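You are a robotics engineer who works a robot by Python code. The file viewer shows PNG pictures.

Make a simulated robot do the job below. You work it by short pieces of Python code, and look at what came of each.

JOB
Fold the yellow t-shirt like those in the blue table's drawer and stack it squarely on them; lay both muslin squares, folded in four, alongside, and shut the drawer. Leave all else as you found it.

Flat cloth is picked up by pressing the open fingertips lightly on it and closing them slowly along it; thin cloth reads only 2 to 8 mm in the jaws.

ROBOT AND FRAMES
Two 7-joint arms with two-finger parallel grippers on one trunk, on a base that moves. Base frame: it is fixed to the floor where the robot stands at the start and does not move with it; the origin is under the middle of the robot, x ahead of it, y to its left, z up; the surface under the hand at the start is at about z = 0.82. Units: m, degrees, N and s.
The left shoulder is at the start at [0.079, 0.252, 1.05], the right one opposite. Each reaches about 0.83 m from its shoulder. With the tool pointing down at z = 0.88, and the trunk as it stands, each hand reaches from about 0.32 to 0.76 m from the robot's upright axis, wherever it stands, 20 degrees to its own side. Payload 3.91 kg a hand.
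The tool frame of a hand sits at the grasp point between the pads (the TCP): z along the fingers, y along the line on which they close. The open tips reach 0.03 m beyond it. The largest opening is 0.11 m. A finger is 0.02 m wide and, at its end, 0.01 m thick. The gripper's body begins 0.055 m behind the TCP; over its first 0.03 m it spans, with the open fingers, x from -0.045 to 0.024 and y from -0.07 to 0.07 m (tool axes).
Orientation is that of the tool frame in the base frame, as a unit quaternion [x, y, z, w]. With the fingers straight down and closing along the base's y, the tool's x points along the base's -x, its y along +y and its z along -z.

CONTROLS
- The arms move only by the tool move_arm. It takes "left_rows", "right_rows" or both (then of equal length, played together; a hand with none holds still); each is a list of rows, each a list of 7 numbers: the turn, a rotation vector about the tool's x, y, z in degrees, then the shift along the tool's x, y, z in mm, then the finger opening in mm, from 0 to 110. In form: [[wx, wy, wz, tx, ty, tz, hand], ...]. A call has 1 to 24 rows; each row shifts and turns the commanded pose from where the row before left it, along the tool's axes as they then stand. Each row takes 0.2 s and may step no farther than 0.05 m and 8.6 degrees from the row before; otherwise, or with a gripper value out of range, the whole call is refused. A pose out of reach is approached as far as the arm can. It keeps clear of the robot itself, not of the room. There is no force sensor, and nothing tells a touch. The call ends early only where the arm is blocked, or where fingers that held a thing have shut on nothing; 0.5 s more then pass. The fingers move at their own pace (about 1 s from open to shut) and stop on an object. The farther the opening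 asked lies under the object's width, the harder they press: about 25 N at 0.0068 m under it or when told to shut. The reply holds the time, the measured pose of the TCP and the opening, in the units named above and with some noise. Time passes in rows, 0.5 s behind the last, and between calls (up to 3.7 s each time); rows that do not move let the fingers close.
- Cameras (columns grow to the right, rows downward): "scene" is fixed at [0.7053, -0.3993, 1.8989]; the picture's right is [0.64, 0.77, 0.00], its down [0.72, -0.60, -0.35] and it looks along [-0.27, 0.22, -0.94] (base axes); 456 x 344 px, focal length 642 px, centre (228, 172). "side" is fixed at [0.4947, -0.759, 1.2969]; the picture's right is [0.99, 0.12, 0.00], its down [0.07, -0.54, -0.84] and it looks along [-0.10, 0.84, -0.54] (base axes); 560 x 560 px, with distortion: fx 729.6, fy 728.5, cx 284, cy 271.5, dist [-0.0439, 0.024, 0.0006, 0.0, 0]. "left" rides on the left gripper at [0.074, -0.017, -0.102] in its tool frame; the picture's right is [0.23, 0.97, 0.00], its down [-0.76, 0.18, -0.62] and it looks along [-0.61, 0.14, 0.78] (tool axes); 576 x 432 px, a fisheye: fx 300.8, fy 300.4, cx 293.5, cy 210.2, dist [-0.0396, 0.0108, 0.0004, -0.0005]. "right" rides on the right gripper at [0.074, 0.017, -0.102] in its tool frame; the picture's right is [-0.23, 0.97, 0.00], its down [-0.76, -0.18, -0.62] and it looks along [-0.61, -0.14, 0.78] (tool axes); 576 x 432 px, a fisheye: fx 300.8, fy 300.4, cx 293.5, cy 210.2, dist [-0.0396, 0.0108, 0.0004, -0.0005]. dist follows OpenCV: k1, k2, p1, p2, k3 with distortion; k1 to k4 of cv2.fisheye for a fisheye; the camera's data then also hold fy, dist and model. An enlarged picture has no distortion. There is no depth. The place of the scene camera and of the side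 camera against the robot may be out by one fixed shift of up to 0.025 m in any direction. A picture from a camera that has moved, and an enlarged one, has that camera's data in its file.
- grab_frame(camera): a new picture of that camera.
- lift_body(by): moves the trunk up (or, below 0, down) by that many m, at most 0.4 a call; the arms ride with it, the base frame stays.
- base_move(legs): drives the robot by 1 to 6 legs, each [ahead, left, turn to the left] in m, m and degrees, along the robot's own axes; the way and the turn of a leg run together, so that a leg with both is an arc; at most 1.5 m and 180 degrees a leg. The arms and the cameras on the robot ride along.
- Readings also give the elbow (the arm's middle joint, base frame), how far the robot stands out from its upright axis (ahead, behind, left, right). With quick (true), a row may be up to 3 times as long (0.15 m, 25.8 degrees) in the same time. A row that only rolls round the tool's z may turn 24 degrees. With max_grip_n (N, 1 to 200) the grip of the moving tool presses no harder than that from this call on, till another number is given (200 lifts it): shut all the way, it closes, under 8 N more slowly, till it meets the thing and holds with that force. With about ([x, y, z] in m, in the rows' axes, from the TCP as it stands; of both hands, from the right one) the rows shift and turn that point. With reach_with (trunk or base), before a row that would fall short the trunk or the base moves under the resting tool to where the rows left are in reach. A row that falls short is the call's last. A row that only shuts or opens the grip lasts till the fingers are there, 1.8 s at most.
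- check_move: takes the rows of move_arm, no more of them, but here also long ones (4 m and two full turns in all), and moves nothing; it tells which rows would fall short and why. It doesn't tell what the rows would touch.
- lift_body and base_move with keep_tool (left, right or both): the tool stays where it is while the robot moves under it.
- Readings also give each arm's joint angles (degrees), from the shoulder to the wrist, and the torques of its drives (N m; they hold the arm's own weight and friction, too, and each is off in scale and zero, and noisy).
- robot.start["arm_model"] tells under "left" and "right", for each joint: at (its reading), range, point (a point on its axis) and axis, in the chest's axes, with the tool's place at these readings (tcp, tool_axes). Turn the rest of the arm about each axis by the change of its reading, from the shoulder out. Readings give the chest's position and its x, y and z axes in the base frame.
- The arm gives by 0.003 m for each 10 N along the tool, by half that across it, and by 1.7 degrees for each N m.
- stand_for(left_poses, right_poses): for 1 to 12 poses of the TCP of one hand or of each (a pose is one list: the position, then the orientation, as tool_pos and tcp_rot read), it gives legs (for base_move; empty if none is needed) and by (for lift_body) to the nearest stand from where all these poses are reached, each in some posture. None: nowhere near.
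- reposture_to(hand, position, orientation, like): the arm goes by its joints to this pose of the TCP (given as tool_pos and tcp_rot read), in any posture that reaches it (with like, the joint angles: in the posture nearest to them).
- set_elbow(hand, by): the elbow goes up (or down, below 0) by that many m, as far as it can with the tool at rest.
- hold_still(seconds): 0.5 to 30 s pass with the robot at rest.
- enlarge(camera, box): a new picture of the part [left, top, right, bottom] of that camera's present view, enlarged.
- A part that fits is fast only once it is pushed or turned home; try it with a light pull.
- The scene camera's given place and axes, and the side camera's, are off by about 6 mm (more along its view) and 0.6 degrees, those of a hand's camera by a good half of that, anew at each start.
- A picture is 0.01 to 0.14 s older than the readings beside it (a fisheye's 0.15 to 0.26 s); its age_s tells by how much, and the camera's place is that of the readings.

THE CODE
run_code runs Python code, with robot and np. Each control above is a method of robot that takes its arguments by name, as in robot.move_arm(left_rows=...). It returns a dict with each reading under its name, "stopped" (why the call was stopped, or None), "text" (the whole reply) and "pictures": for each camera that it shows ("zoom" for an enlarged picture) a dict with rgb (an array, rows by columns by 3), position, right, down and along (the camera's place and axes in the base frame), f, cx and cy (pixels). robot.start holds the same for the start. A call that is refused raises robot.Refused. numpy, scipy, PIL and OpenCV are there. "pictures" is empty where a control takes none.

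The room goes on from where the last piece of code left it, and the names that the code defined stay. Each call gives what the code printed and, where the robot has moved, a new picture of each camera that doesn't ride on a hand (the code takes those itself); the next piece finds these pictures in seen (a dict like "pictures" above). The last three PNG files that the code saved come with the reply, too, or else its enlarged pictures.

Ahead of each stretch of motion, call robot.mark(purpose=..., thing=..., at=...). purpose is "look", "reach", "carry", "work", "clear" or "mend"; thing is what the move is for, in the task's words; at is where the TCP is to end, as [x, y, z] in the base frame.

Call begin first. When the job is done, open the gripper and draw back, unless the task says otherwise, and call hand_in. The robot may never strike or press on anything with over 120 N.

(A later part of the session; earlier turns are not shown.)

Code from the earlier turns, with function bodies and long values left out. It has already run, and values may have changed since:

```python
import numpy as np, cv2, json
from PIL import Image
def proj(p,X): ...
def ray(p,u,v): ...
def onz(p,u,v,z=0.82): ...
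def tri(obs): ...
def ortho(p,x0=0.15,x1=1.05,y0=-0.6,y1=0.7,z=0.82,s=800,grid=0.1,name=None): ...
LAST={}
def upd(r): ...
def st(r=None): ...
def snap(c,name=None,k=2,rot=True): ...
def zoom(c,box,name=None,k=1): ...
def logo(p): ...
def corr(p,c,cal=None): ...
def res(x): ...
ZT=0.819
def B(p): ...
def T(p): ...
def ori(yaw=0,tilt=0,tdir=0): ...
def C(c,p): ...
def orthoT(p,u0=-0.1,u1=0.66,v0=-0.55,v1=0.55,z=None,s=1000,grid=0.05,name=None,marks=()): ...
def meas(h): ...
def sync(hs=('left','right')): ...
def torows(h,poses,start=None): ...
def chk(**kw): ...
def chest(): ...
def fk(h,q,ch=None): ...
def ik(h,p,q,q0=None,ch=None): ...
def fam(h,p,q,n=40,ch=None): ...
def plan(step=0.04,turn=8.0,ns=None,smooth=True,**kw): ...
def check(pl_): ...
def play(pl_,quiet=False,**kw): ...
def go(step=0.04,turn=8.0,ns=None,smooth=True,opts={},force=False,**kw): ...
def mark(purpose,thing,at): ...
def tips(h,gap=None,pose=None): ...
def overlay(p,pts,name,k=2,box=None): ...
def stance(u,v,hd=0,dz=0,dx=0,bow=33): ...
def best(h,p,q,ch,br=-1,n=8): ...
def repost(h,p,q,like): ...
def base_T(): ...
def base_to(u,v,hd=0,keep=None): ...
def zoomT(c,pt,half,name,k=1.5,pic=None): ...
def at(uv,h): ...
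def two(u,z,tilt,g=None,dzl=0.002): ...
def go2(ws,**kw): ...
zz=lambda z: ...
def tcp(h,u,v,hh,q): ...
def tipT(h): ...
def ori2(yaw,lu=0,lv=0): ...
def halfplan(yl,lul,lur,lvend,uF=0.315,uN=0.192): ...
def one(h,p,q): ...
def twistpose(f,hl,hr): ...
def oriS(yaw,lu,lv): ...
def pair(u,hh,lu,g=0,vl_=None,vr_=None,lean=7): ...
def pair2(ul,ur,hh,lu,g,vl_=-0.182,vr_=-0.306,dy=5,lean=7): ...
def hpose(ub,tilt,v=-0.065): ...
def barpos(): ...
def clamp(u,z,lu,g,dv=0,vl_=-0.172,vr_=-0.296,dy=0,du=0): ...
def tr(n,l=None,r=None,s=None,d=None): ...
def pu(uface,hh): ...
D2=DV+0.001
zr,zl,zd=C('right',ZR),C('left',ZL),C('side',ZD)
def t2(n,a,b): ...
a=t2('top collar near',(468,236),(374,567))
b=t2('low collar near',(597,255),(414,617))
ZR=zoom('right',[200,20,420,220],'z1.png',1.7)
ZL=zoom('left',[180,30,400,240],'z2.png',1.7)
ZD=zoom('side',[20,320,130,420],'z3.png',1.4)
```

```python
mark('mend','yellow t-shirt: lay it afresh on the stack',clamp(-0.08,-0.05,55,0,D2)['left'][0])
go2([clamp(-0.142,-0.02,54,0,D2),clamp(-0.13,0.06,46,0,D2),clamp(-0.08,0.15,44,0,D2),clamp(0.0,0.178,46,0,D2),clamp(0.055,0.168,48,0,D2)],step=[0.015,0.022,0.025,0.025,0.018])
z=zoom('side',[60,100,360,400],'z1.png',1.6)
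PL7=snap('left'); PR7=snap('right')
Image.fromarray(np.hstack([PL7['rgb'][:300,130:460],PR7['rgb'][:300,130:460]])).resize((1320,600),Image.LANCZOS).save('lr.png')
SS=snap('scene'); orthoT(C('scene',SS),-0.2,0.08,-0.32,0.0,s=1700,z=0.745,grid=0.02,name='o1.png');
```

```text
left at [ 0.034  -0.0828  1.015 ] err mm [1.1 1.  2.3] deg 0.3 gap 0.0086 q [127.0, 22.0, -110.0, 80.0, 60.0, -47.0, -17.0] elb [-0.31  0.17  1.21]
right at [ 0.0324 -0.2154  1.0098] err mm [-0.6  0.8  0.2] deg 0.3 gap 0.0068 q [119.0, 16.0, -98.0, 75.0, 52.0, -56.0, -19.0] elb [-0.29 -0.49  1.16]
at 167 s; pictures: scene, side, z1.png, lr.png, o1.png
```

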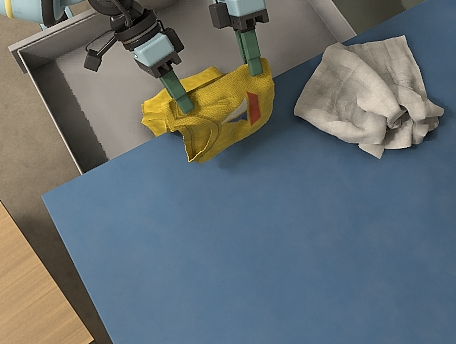

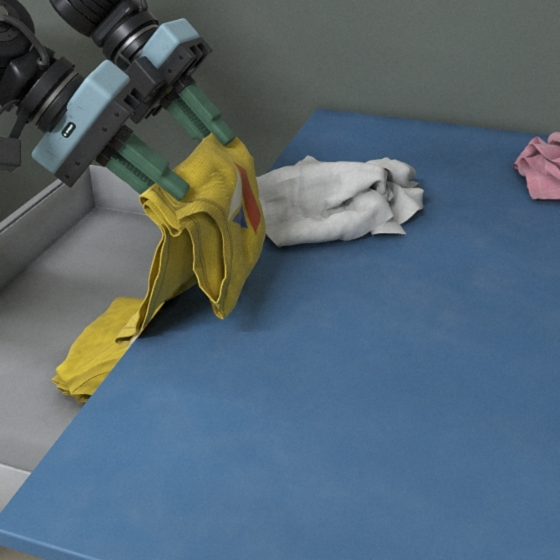

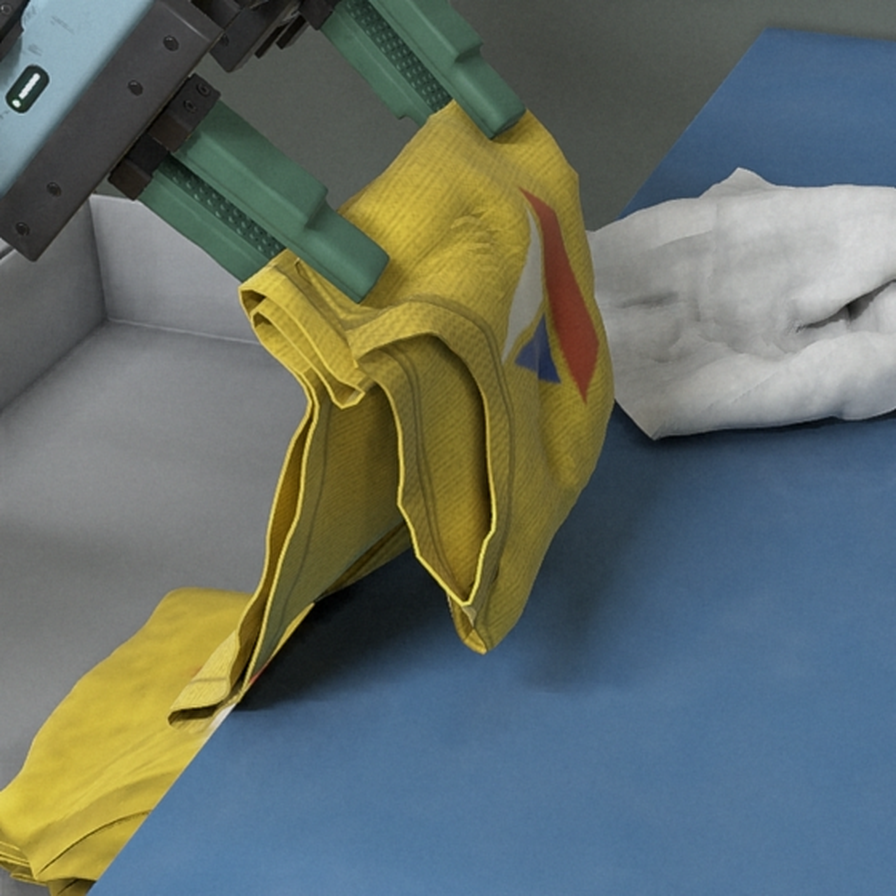

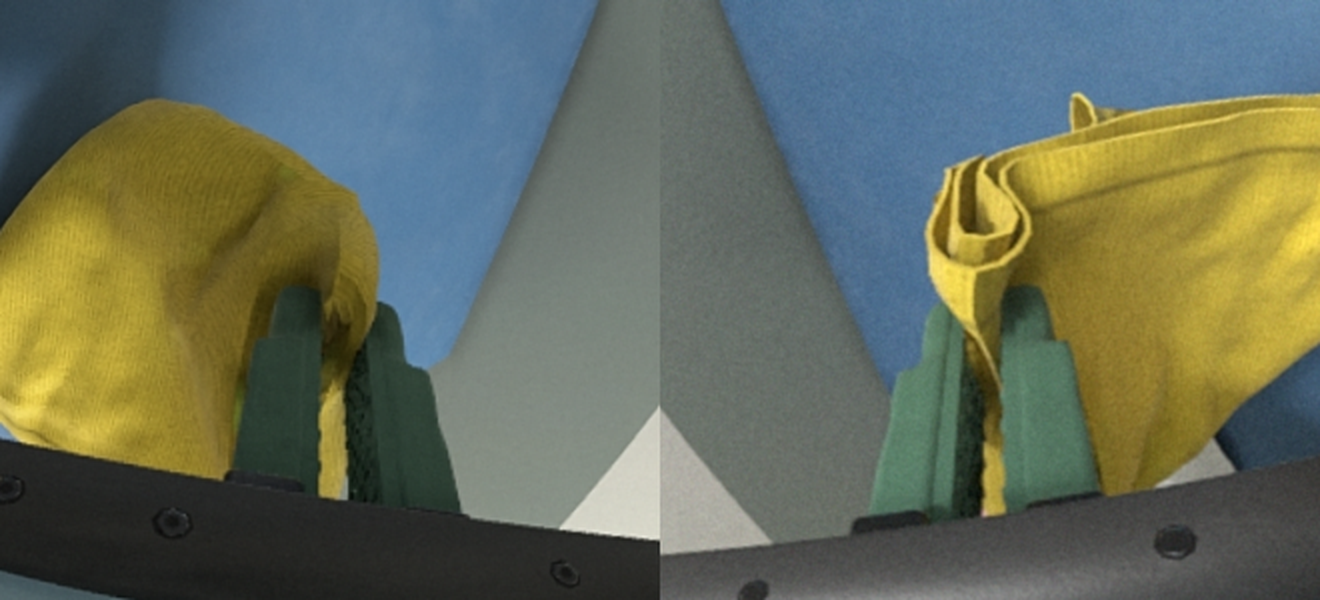

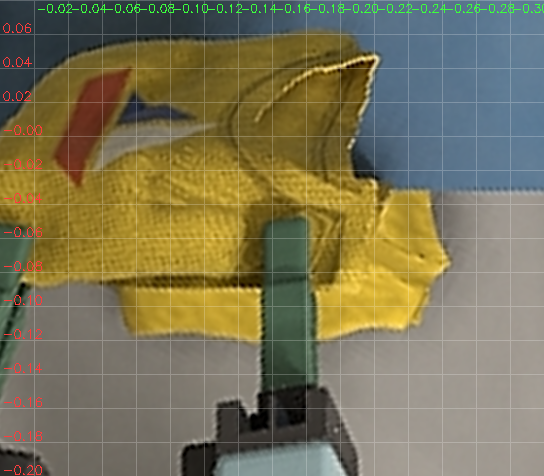

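```python
mark('mend','yellow t-shirt: back onto the table to refold its side',clamp(0.02,0.02,60,0,D2)['left'][0])
go2([clamp(0.075,0.215,52,0,D2-0.02),clamp(0.15,0.222,64,0,D2-0.04)],step=[0.02,0.02])
z=zoom('side',[100,60,420,380],'z1.png',1.6)
PL7=snap('left'); PR7=snap('right')
Image.fromarray(np.hstack([PL7['rgb'][:300,60:460],PR7['rgb'][:300,130:530]])).resize((1600,600),Image.LANCZOS).save('lr.png')
```

```text
left at [ 0.1234 -0.1232  1.0618] err mm [0.1 0.6 2. ] deg 0.4 gap 0.0086 q [123.0, 7.0, -109.0, 53.0, 49.0, -36.0, -18.0] elb [-0.29  0.09  1.19]
right at [ 0.123  -0.2562  1.0574] err mm [-0.3  0.   0.7] deg 0.5 gap 0.0068 q [118.0, 13.0, -98.0, 57.0, 43.0, -40.0, -23.0] elb [-0.29 -0.47  1.16]
at 170 s; pictures: scene, side, z1.png, lr.png
```

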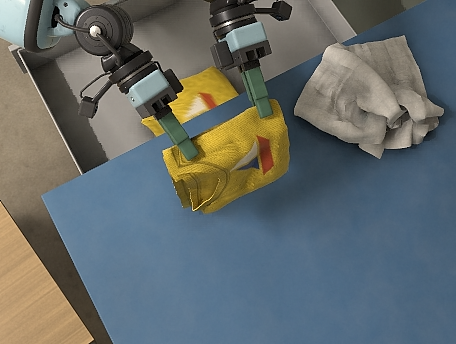

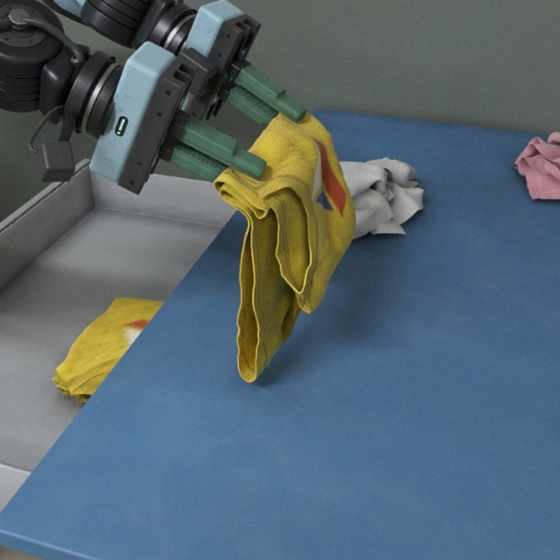

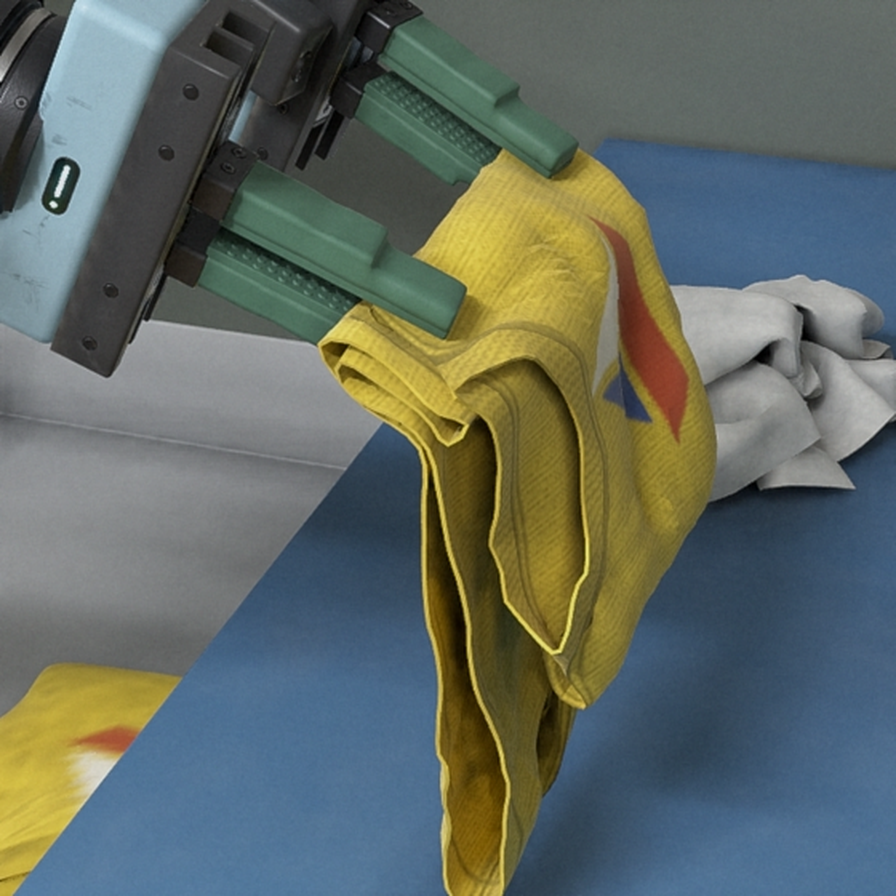

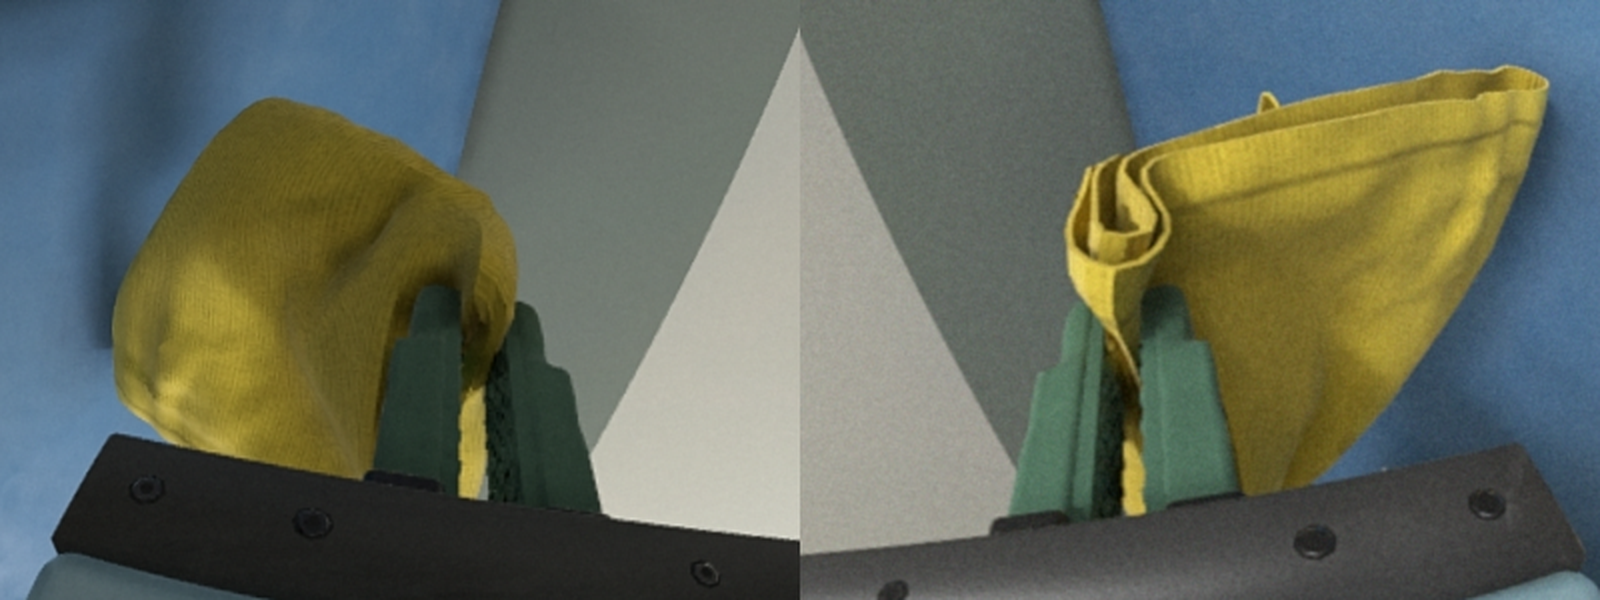

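```python
b=base_T(); base_to(-0.575,b[1],b[2])
tl,trr=tipT('left'),tipT('right'); print(tl,trr)
D3=D2-0.055
ws=[clamp(0.245,0.205,62,0,D2-0.042),clamp(0.20,0.165,58,0,D2-0.048),clamp(0.075,0.055,54,0,D3),clamp(0.028,0.020,55,0,D3)]
go2(ws,step=[0.012,0.02,0.025,0.015])
z=zoom('side',[100,220,380,460],'z1.png',1.6)
orthoT(C('scene',snap('scene')),-0.06,0.30,-0.40,-0.04,s=2200,z=ZT+0.015,grid=0.02,name='o1.png');
```

```text
base [-0.581 -0.181  0.3  ] None t 173.5 [array([ 0.224, -0.125,  1.063]), array([ 0.224, -0.258,  1.057])]
[ 0.25099061 -0.1295287   0.22500229] [ 0.25020335 -0.25375211  0.22196258]
left at [ 0.0041 -0.1385  0.8611] err mm [ 0.4  0.4 -0.7] deg 0.3 gap 0.0086 q [109.0, 20.0, -114.0, 102.0, 17.0, -65.0, 18.0] elb [-0.2   0.16  1.1 ]
right at [ 0.003  -0.2713  0.8587] err mm [-0.7 -0.1 -0. ] deg 0.2 gap 0.0068 q [100.0, 32.0, -103.0, 107.0, 12.0, -65.0, 8.0] elb [-0.23 -0.58  1.06]
at 178 s; pictures: scene, side, z1.png, o1.png
```

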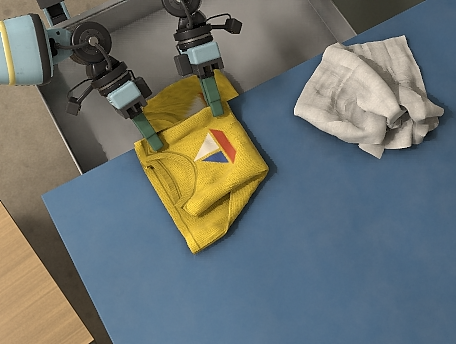

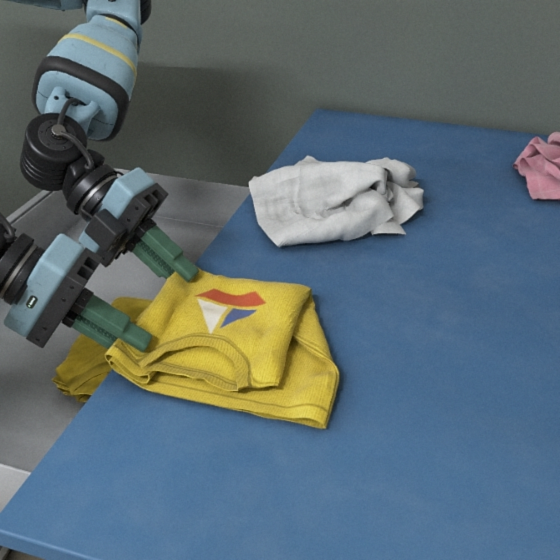

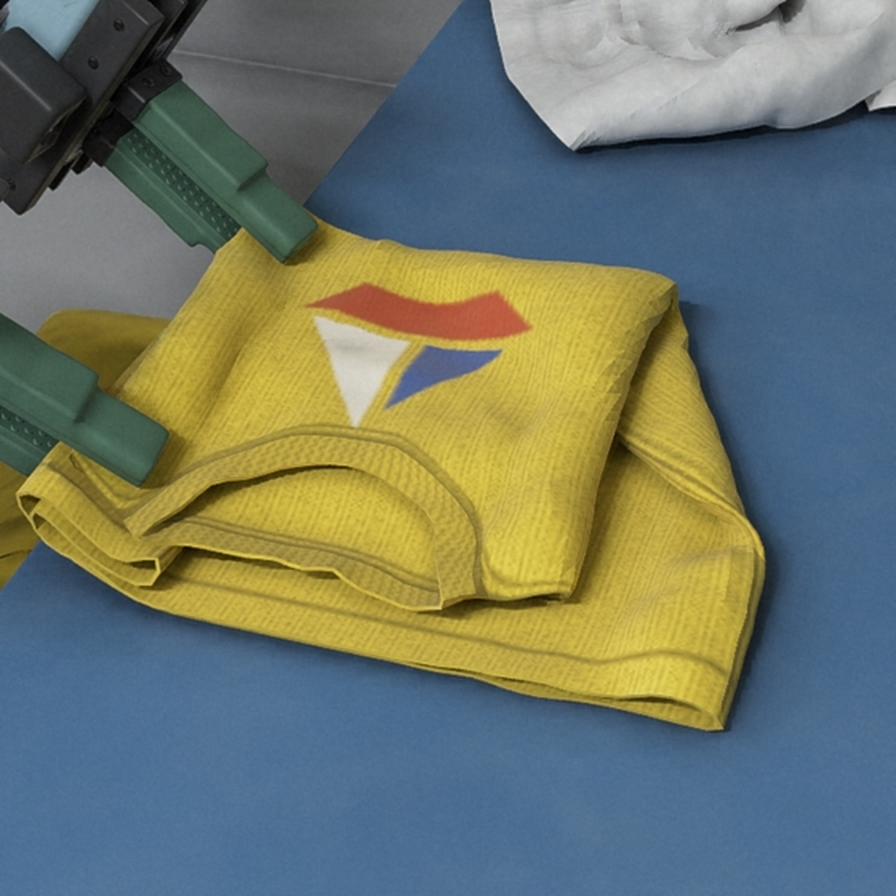

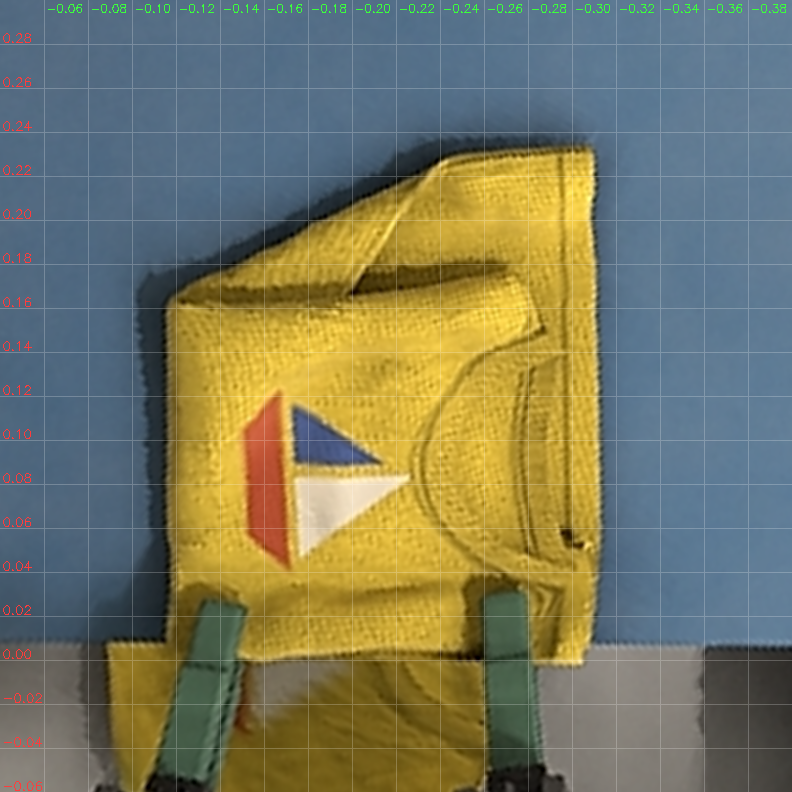

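```python
mark('clear','yellow t-shirt',clamp(-0.06,0.07,35,24,D3)['left'][0])
go2([clamp(0.027,0.023,55,24,D3),clamp(-0.004,0.020,56,28,D3),clamp(-0.04,0.03,50,30,D3),clamp(-0.07,0.10,25,30,D3,-0.14,-0.34)],step=[0.01,0.012,0.02,0.04],ns=[2,0,0,0])
z=zoom('side',[40,220,380,460],'z1.png',1.6)
PL7=snap('left','l.png')
orthoT(C('scene',snap('scene')),-0.16,0.30,-0.40,-0.04,s=2000,z=ZT+0.015,grid=0.02,name='o1.png');
```

```text
left at [-0.0825 -0.1066  0.9519] err mm [0.  0.2 0.2] deg 0.1 gap 0.0299 q [123.0, 30.0, -103.0, 116.0, 66.0, -70.0, 0.0] elb [-0.22  0.22  1.18]
right at [-0.0827 -0.3149  0.9493] err mm [-0.2  0.2  0.7] deg 0.3 gap 0.0295 q [114.0, 43.0, -94.0, 121.0, 64.0, -74.0, -9.0] elb [-0.25 -0.64  1.14]
at 181 s; pictures: scene, side, z1.png, l.png, o1.png
```

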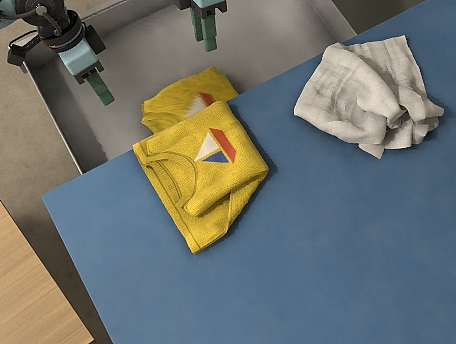

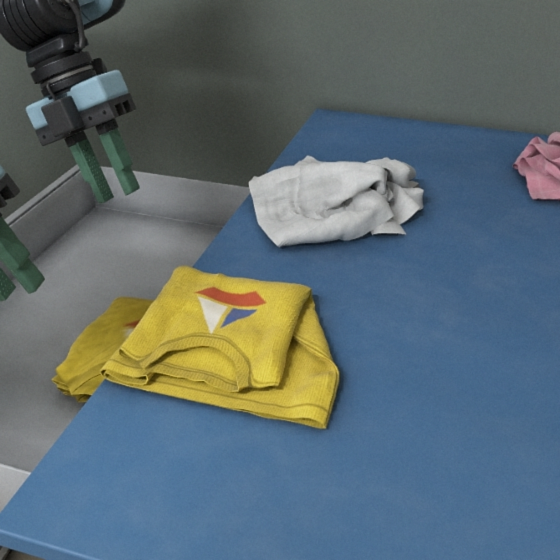

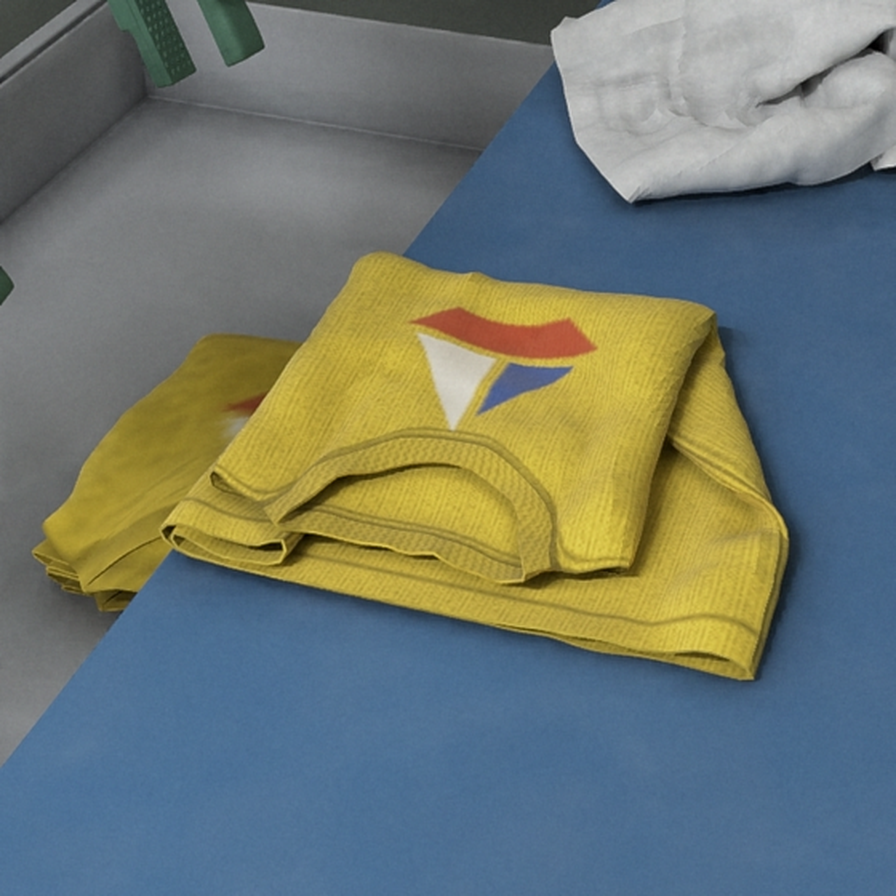

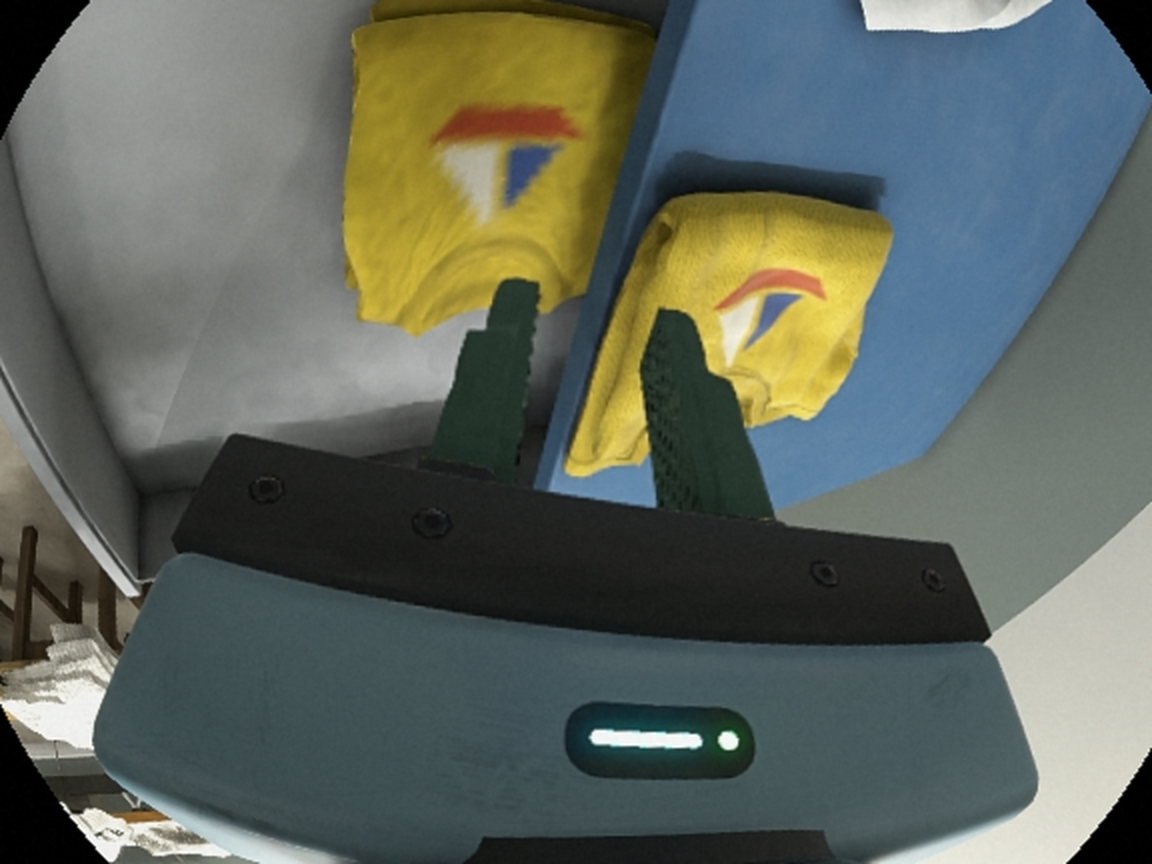

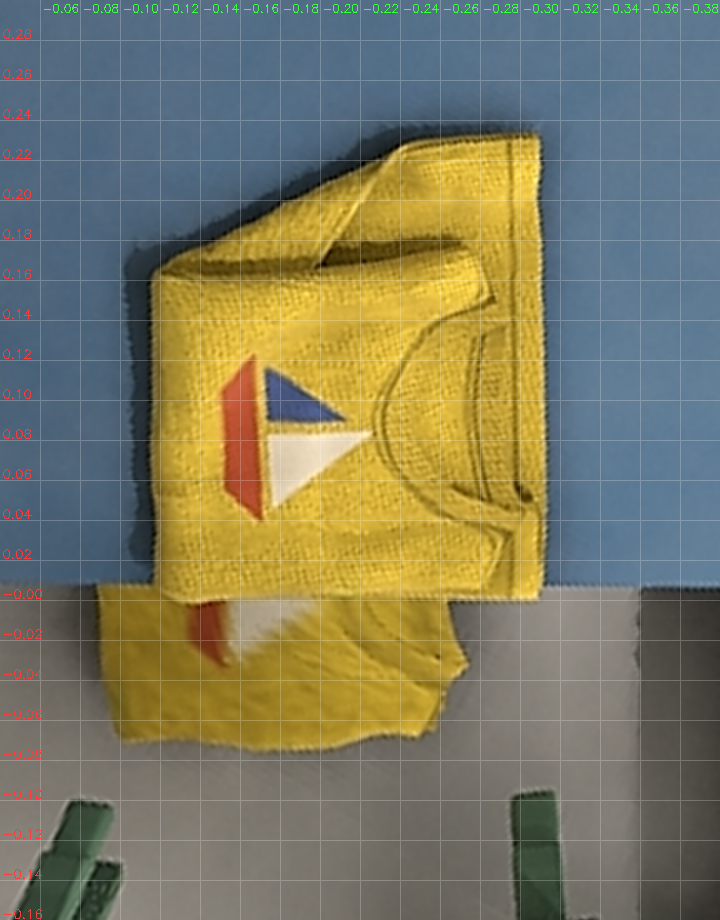

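```python
q=ori(0,10)
def pp_(u,hh): return (tcp('left',u,-0.158,hh,q),q,80)
mark('mend','stack of shirts: draw it clear of the table top',pp_(-0.10,-0.085)[0])
go(step=[0.035,0.012],left=[pp_(-0.048,-0.03),pp_(-0.046,-0.086)],right=[([-0.09,-0.40,0.97],ori(90,15),34),(None,None,None)])
print(LAST['left_joint torques'])
z=zoom('side',[20,250,220,430],'z1.png',1.6); PL7=snap('left','l.png')
```

```text
left at [-0.052  -0.1587  0.7694] err mm [-0.8 -0.7  1.1] deg 0.2 gap 0.0799 q [97.0, 12.0, -98.0, 80.0, 64.0, -72.0, 74.0] elb [-0.21  0.11  1.04]
right at [-0.0906 -0.4     0.97  ] err mm [-0.6  0.   0. ] deg 0.3 gap 0.0324 q [120.0, 51.0, -95.0, 119.0, 78.0, -82.0, -21.0] elb [-0.29 -0.67  1.17]
[16.66, -1.25, 6.48, 1.75, -0.1, 0.1, -0.08]
at 184 s; pictures: scene, side, z1.png, l.png
```

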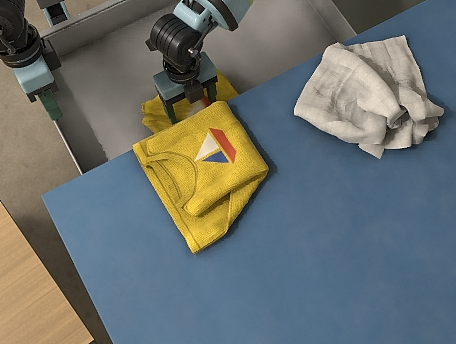

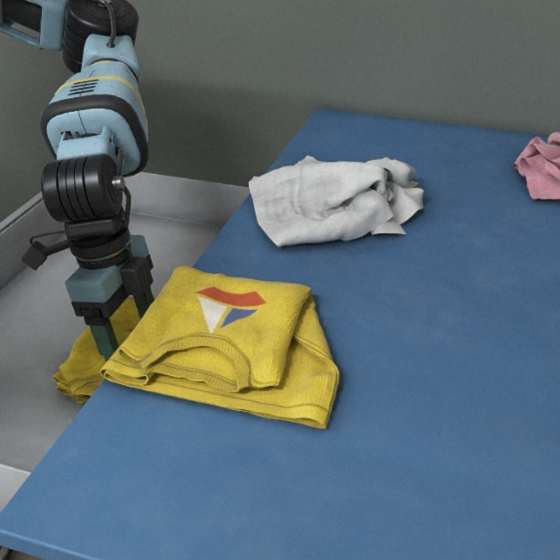

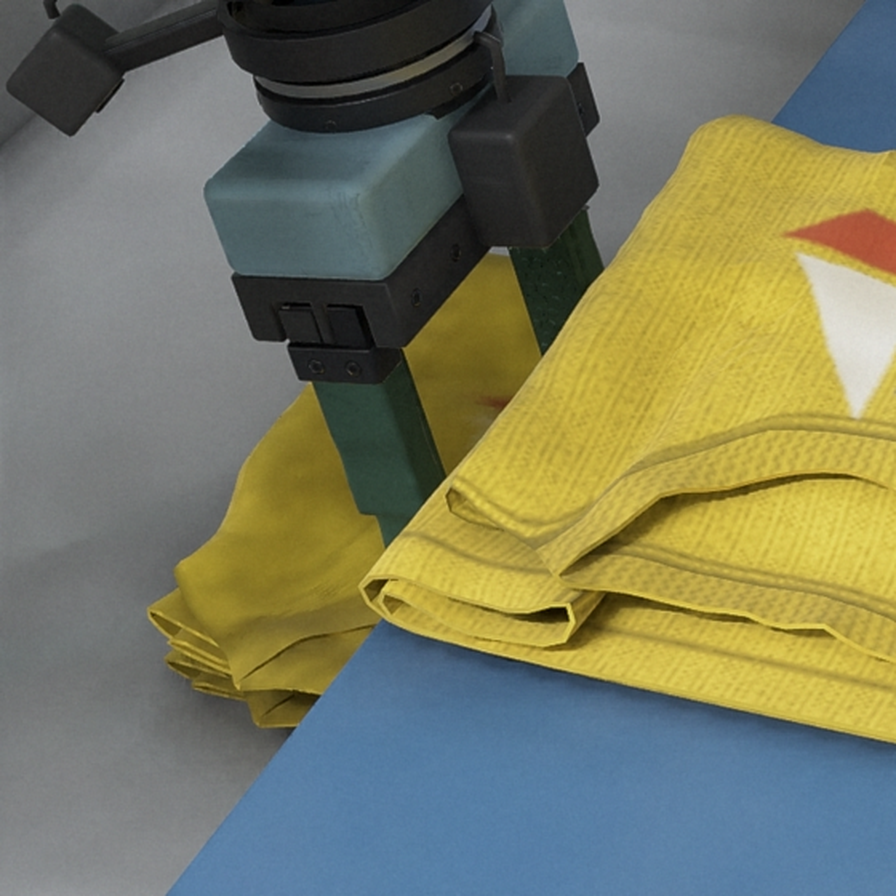

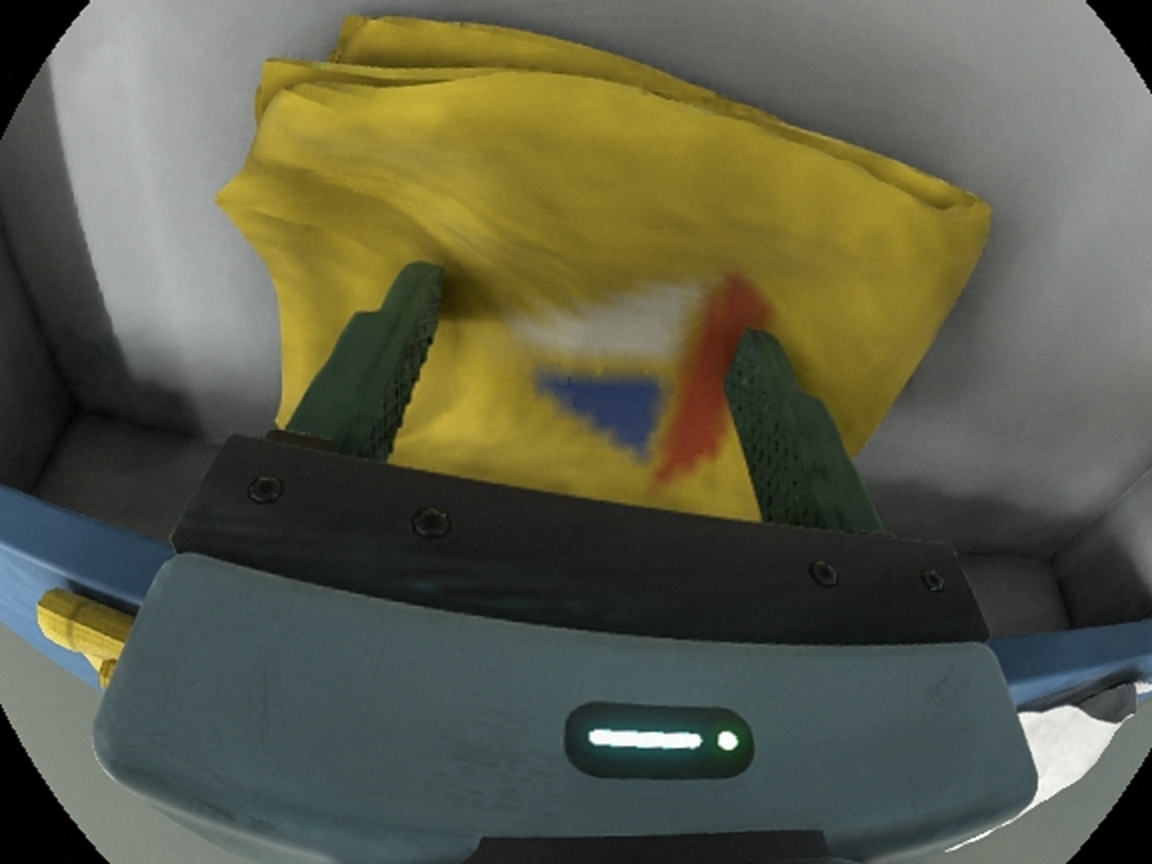

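```python
import inspect
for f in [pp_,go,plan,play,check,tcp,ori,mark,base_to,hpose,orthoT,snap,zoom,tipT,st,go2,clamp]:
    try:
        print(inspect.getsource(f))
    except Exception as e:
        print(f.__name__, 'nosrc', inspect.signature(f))
st()
print(tipT('left'))
a=snap('scene','a_scene'); b=snap('side','a_side'); c=snap('left','a_left')
```

```text
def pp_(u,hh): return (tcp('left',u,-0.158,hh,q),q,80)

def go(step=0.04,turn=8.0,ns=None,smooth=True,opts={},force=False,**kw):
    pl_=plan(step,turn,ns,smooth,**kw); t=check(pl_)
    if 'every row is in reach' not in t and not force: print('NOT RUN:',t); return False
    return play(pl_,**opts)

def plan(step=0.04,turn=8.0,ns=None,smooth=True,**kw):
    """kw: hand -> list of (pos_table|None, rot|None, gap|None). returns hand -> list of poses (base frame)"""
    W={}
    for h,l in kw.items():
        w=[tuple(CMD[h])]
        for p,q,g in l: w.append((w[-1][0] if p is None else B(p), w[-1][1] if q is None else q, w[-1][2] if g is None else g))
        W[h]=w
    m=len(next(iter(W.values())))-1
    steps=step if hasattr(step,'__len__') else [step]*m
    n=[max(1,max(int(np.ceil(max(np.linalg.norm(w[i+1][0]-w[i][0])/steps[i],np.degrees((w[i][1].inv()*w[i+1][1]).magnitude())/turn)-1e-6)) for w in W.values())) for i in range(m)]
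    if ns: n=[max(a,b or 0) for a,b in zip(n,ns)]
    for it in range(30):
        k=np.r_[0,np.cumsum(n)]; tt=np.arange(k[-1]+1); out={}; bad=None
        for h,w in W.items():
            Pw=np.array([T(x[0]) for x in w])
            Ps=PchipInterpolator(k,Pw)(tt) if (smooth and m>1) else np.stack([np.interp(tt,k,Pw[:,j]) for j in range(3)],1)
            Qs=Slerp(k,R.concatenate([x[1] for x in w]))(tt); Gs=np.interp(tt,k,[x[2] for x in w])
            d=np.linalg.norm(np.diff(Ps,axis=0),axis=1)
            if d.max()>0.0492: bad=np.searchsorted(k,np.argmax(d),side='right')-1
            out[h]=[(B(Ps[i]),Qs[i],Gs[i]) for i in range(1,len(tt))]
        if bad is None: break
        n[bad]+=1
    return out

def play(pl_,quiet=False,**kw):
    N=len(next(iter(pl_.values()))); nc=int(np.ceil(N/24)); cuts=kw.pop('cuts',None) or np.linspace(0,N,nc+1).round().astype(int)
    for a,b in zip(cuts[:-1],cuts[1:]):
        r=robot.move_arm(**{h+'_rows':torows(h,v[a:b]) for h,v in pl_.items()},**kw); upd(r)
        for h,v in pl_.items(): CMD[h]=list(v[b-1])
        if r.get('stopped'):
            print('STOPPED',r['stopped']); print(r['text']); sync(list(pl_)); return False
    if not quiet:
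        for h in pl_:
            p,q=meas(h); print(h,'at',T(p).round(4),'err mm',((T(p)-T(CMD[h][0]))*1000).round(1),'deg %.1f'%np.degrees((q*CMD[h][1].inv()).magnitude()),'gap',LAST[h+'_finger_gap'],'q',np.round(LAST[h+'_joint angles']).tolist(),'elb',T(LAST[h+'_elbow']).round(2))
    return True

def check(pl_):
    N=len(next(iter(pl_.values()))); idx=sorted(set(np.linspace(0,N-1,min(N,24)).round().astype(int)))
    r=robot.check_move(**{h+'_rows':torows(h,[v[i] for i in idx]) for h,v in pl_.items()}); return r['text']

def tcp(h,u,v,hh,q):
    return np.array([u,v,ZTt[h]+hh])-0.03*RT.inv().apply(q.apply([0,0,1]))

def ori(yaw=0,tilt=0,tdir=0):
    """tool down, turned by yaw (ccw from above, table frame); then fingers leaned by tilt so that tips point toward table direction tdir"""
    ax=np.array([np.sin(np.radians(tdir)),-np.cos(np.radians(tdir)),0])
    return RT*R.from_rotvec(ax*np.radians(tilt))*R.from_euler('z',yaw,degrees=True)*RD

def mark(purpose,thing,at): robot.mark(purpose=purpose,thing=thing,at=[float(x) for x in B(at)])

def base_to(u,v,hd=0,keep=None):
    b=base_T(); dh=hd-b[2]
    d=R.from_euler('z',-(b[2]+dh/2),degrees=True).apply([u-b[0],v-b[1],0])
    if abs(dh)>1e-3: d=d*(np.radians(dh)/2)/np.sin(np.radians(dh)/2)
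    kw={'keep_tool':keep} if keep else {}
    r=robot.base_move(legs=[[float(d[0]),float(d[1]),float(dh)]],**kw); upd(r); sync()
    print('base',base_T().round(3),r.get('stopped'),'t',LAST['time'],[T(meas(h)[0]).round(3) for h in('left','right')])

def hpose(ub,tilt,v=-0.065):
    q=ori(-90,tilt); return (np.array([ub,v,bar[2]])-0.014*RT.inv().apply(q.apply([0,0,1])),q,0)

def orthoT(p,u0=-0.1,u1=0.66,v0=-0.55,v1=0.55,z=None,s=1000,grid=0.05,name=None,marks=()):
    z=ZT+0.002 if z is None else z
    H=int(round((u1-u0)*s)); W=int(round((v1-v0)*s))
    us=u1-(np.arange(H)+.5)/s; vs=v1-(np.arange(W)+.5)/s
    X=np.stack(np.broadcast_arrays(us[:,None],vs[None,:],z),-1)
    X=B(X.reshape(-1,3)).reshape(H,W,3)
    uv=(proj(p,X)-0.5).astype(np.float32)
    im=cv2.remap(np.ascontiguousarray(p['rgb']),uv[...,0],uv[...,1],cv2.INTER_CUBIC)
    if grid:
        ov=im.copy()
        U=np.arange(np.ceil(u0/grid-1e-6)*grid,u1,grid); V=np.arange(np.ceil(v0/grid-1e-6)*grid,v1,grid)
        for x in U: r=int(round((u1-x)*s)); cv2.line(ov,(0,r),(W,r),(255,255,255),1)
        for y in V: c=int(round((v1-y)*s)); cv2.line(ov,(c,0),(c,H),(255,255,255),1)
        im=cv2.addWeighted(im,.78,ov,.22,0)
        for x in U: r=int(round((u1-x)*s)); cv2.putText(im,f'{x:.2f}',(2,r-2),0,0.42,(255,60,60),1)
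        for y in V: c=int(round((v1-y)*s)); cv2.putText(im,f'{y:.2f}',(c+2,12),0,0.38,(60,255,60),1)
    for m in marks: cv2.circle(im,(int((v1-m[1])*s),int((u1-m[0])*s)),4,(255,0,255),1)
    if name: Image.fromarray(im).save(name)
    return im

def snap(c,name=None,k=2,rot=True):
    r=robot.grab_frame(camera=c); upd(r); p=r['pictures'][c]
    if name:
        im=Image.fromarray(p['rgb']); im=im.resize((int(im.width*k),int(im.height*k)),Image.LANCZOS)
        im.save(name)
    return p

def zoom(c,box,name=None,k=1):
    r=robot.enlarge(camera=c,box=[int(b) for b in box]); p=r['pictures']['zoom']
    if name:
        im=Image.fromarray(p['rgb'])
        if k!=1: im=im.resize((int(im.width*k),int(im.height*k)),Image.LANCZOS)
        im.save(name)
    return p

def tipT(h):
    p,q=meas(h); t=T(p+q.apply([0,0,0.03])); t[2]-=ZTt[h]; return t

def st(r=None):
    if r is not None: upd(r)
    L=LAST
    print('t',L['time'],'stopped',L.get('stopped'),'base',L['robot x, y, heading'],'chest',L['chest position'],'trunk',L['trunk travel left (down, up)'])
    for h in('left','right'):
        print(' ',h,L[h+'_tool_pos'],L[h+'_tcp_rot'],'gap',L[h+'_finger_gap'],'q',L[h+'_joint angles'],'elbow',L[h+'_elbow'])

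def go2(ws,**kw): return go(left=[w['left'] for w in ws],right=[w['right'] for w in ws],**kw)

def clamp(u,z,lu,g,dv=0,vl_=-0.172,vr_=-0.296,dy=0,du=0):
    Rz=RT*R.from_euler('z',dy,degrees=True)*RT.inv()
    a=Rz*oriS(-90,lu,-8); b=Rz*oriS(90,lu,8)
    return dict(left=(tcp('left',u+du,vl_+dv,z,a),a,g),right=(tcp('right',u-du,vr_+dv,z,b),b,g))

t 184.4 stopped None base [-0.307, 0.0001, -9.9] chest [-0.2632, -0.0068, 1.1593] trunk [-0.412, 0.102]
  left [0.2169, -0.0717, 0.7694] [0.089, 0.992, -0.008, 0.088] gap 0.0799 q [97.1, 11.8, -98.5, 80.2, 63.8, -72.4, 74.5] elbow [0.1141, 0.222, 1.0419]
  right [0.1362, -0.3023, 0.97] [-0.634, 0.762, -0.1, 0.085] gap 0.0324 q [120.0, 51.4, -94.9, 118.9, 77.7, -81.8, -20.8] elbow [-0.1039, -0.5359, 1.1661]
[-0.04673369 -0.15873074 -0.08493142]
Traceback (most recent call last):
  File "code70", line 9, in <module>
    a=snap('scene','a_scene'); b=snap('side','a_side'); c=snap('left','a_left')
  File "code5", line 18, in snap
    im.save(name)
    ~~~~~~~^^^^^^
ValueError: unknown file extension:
at 184 s; pictures: none, as the robot has not moved
```

```python
a=snap('scene','a_scene.png'); b=snap('side','a_side.png'); c=snap('left','a_left.png')
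```

```text
at 184 s; pictures: a_scene.png, a_side.png, a_left.png
```

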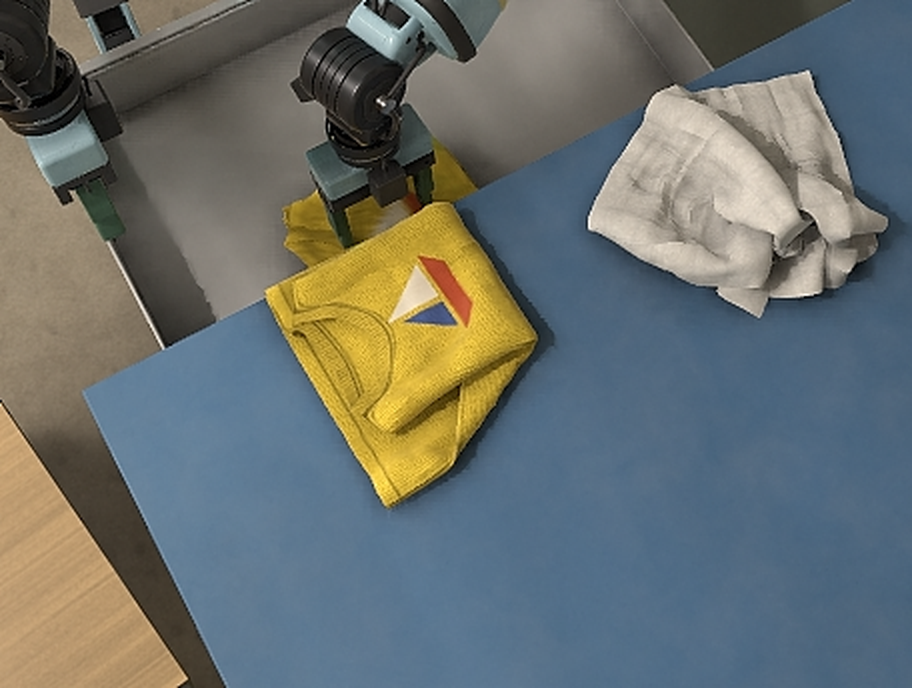

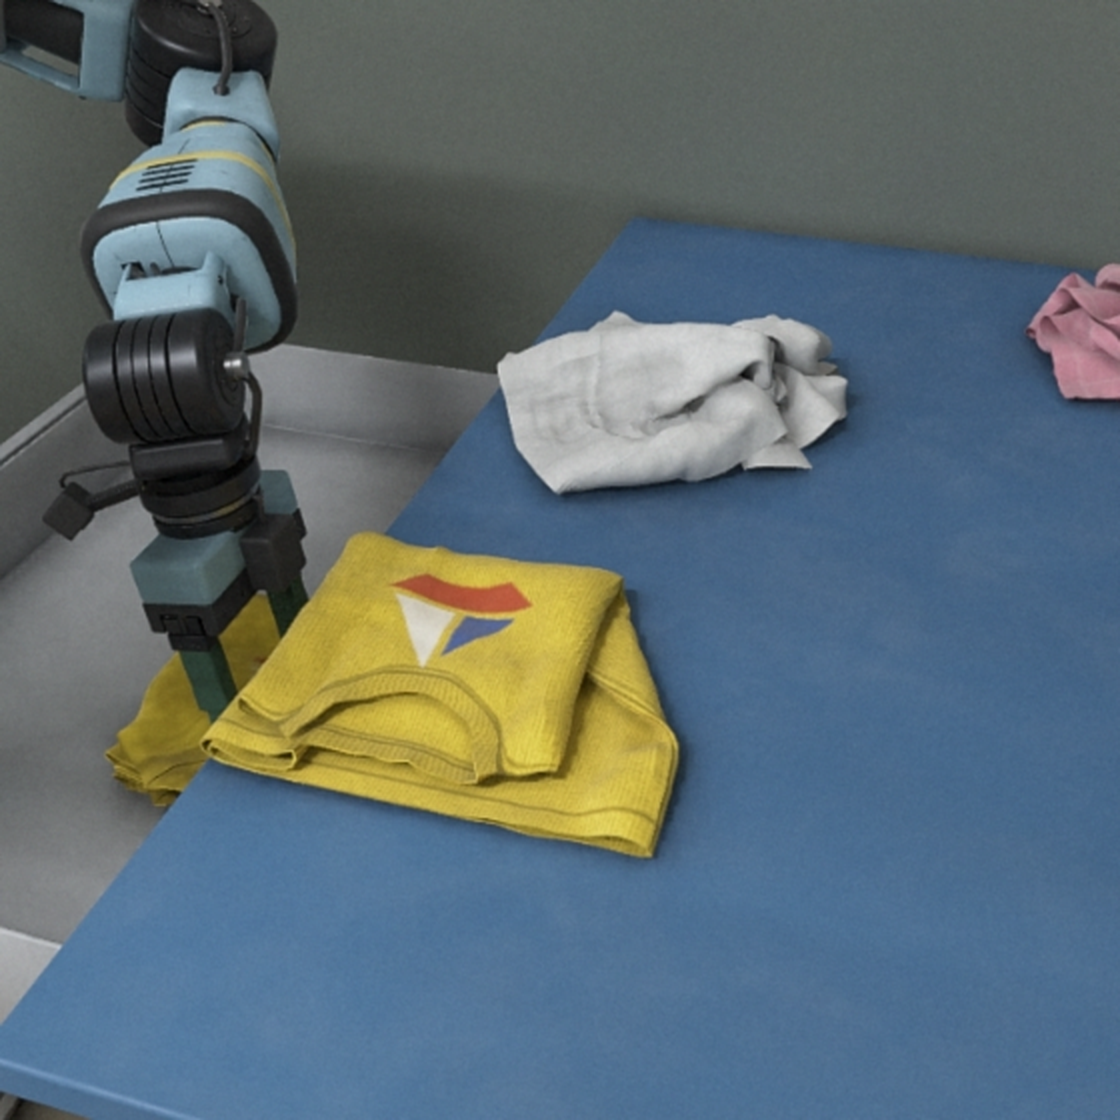

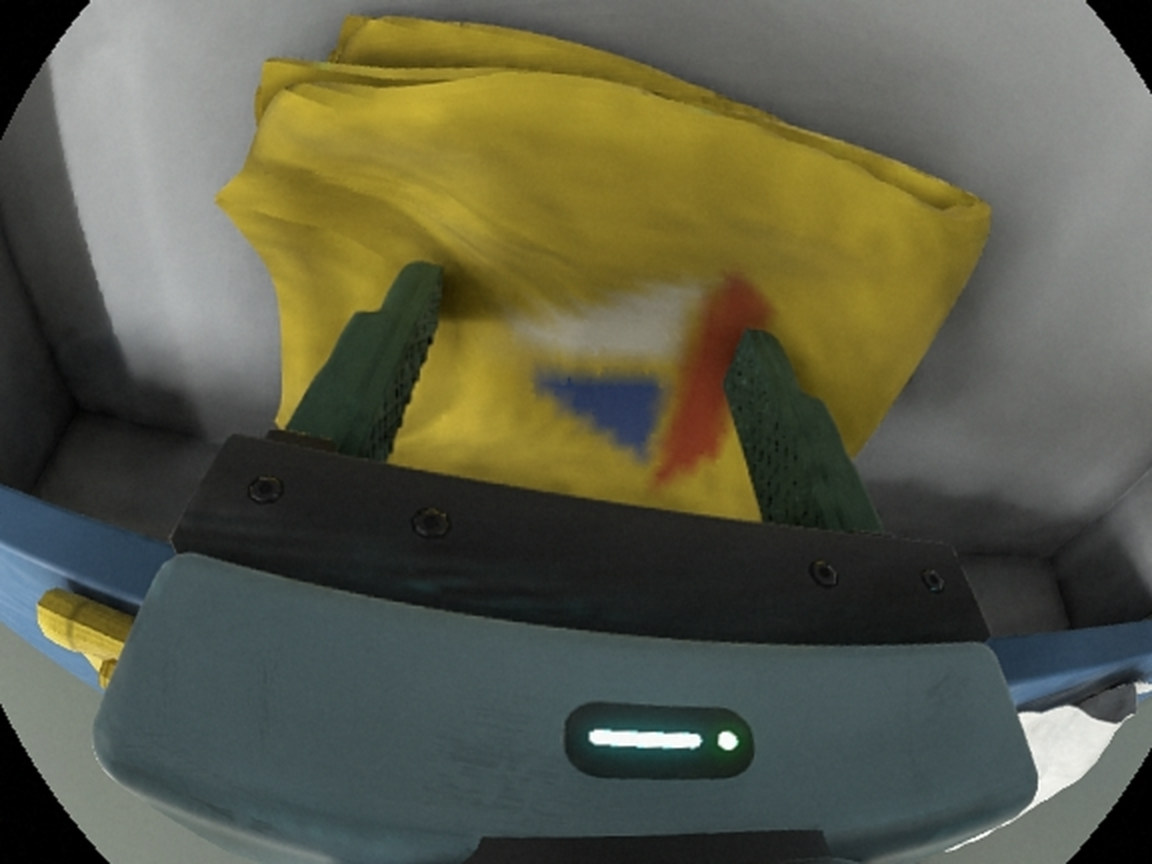

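```python
q=ori(0,10)
mark('mend','model shirts in the drawer',tcp('left',-0.046,-0.158,-0.094,q))
go(left=[pp_(-0.046,-0.094)],ns=[2])
print(tipT('left'), LAST['left_joint torques'] if 'left_joint torques' in LAST else [k for k in LAST])
c=snap('left','a_left.png')
```

```text
left at [-0.0507 -0.1584  0.7624] err mm [ 0.6 -0.4  2.1] deg 0.2 gap 0.0796 q [96.0, 11.0, -99.0, 79.0, 63.0, -72.0, 74.0] elb [-0.21  0.11  1.04]
[-0.04537305 -0.15837912 -0.09193134] [15.35, -0.84, 5.48, 2.1, -0.07, -0.03, 0.03]
at 185 s; pictures: scene, side, a_left.png
```

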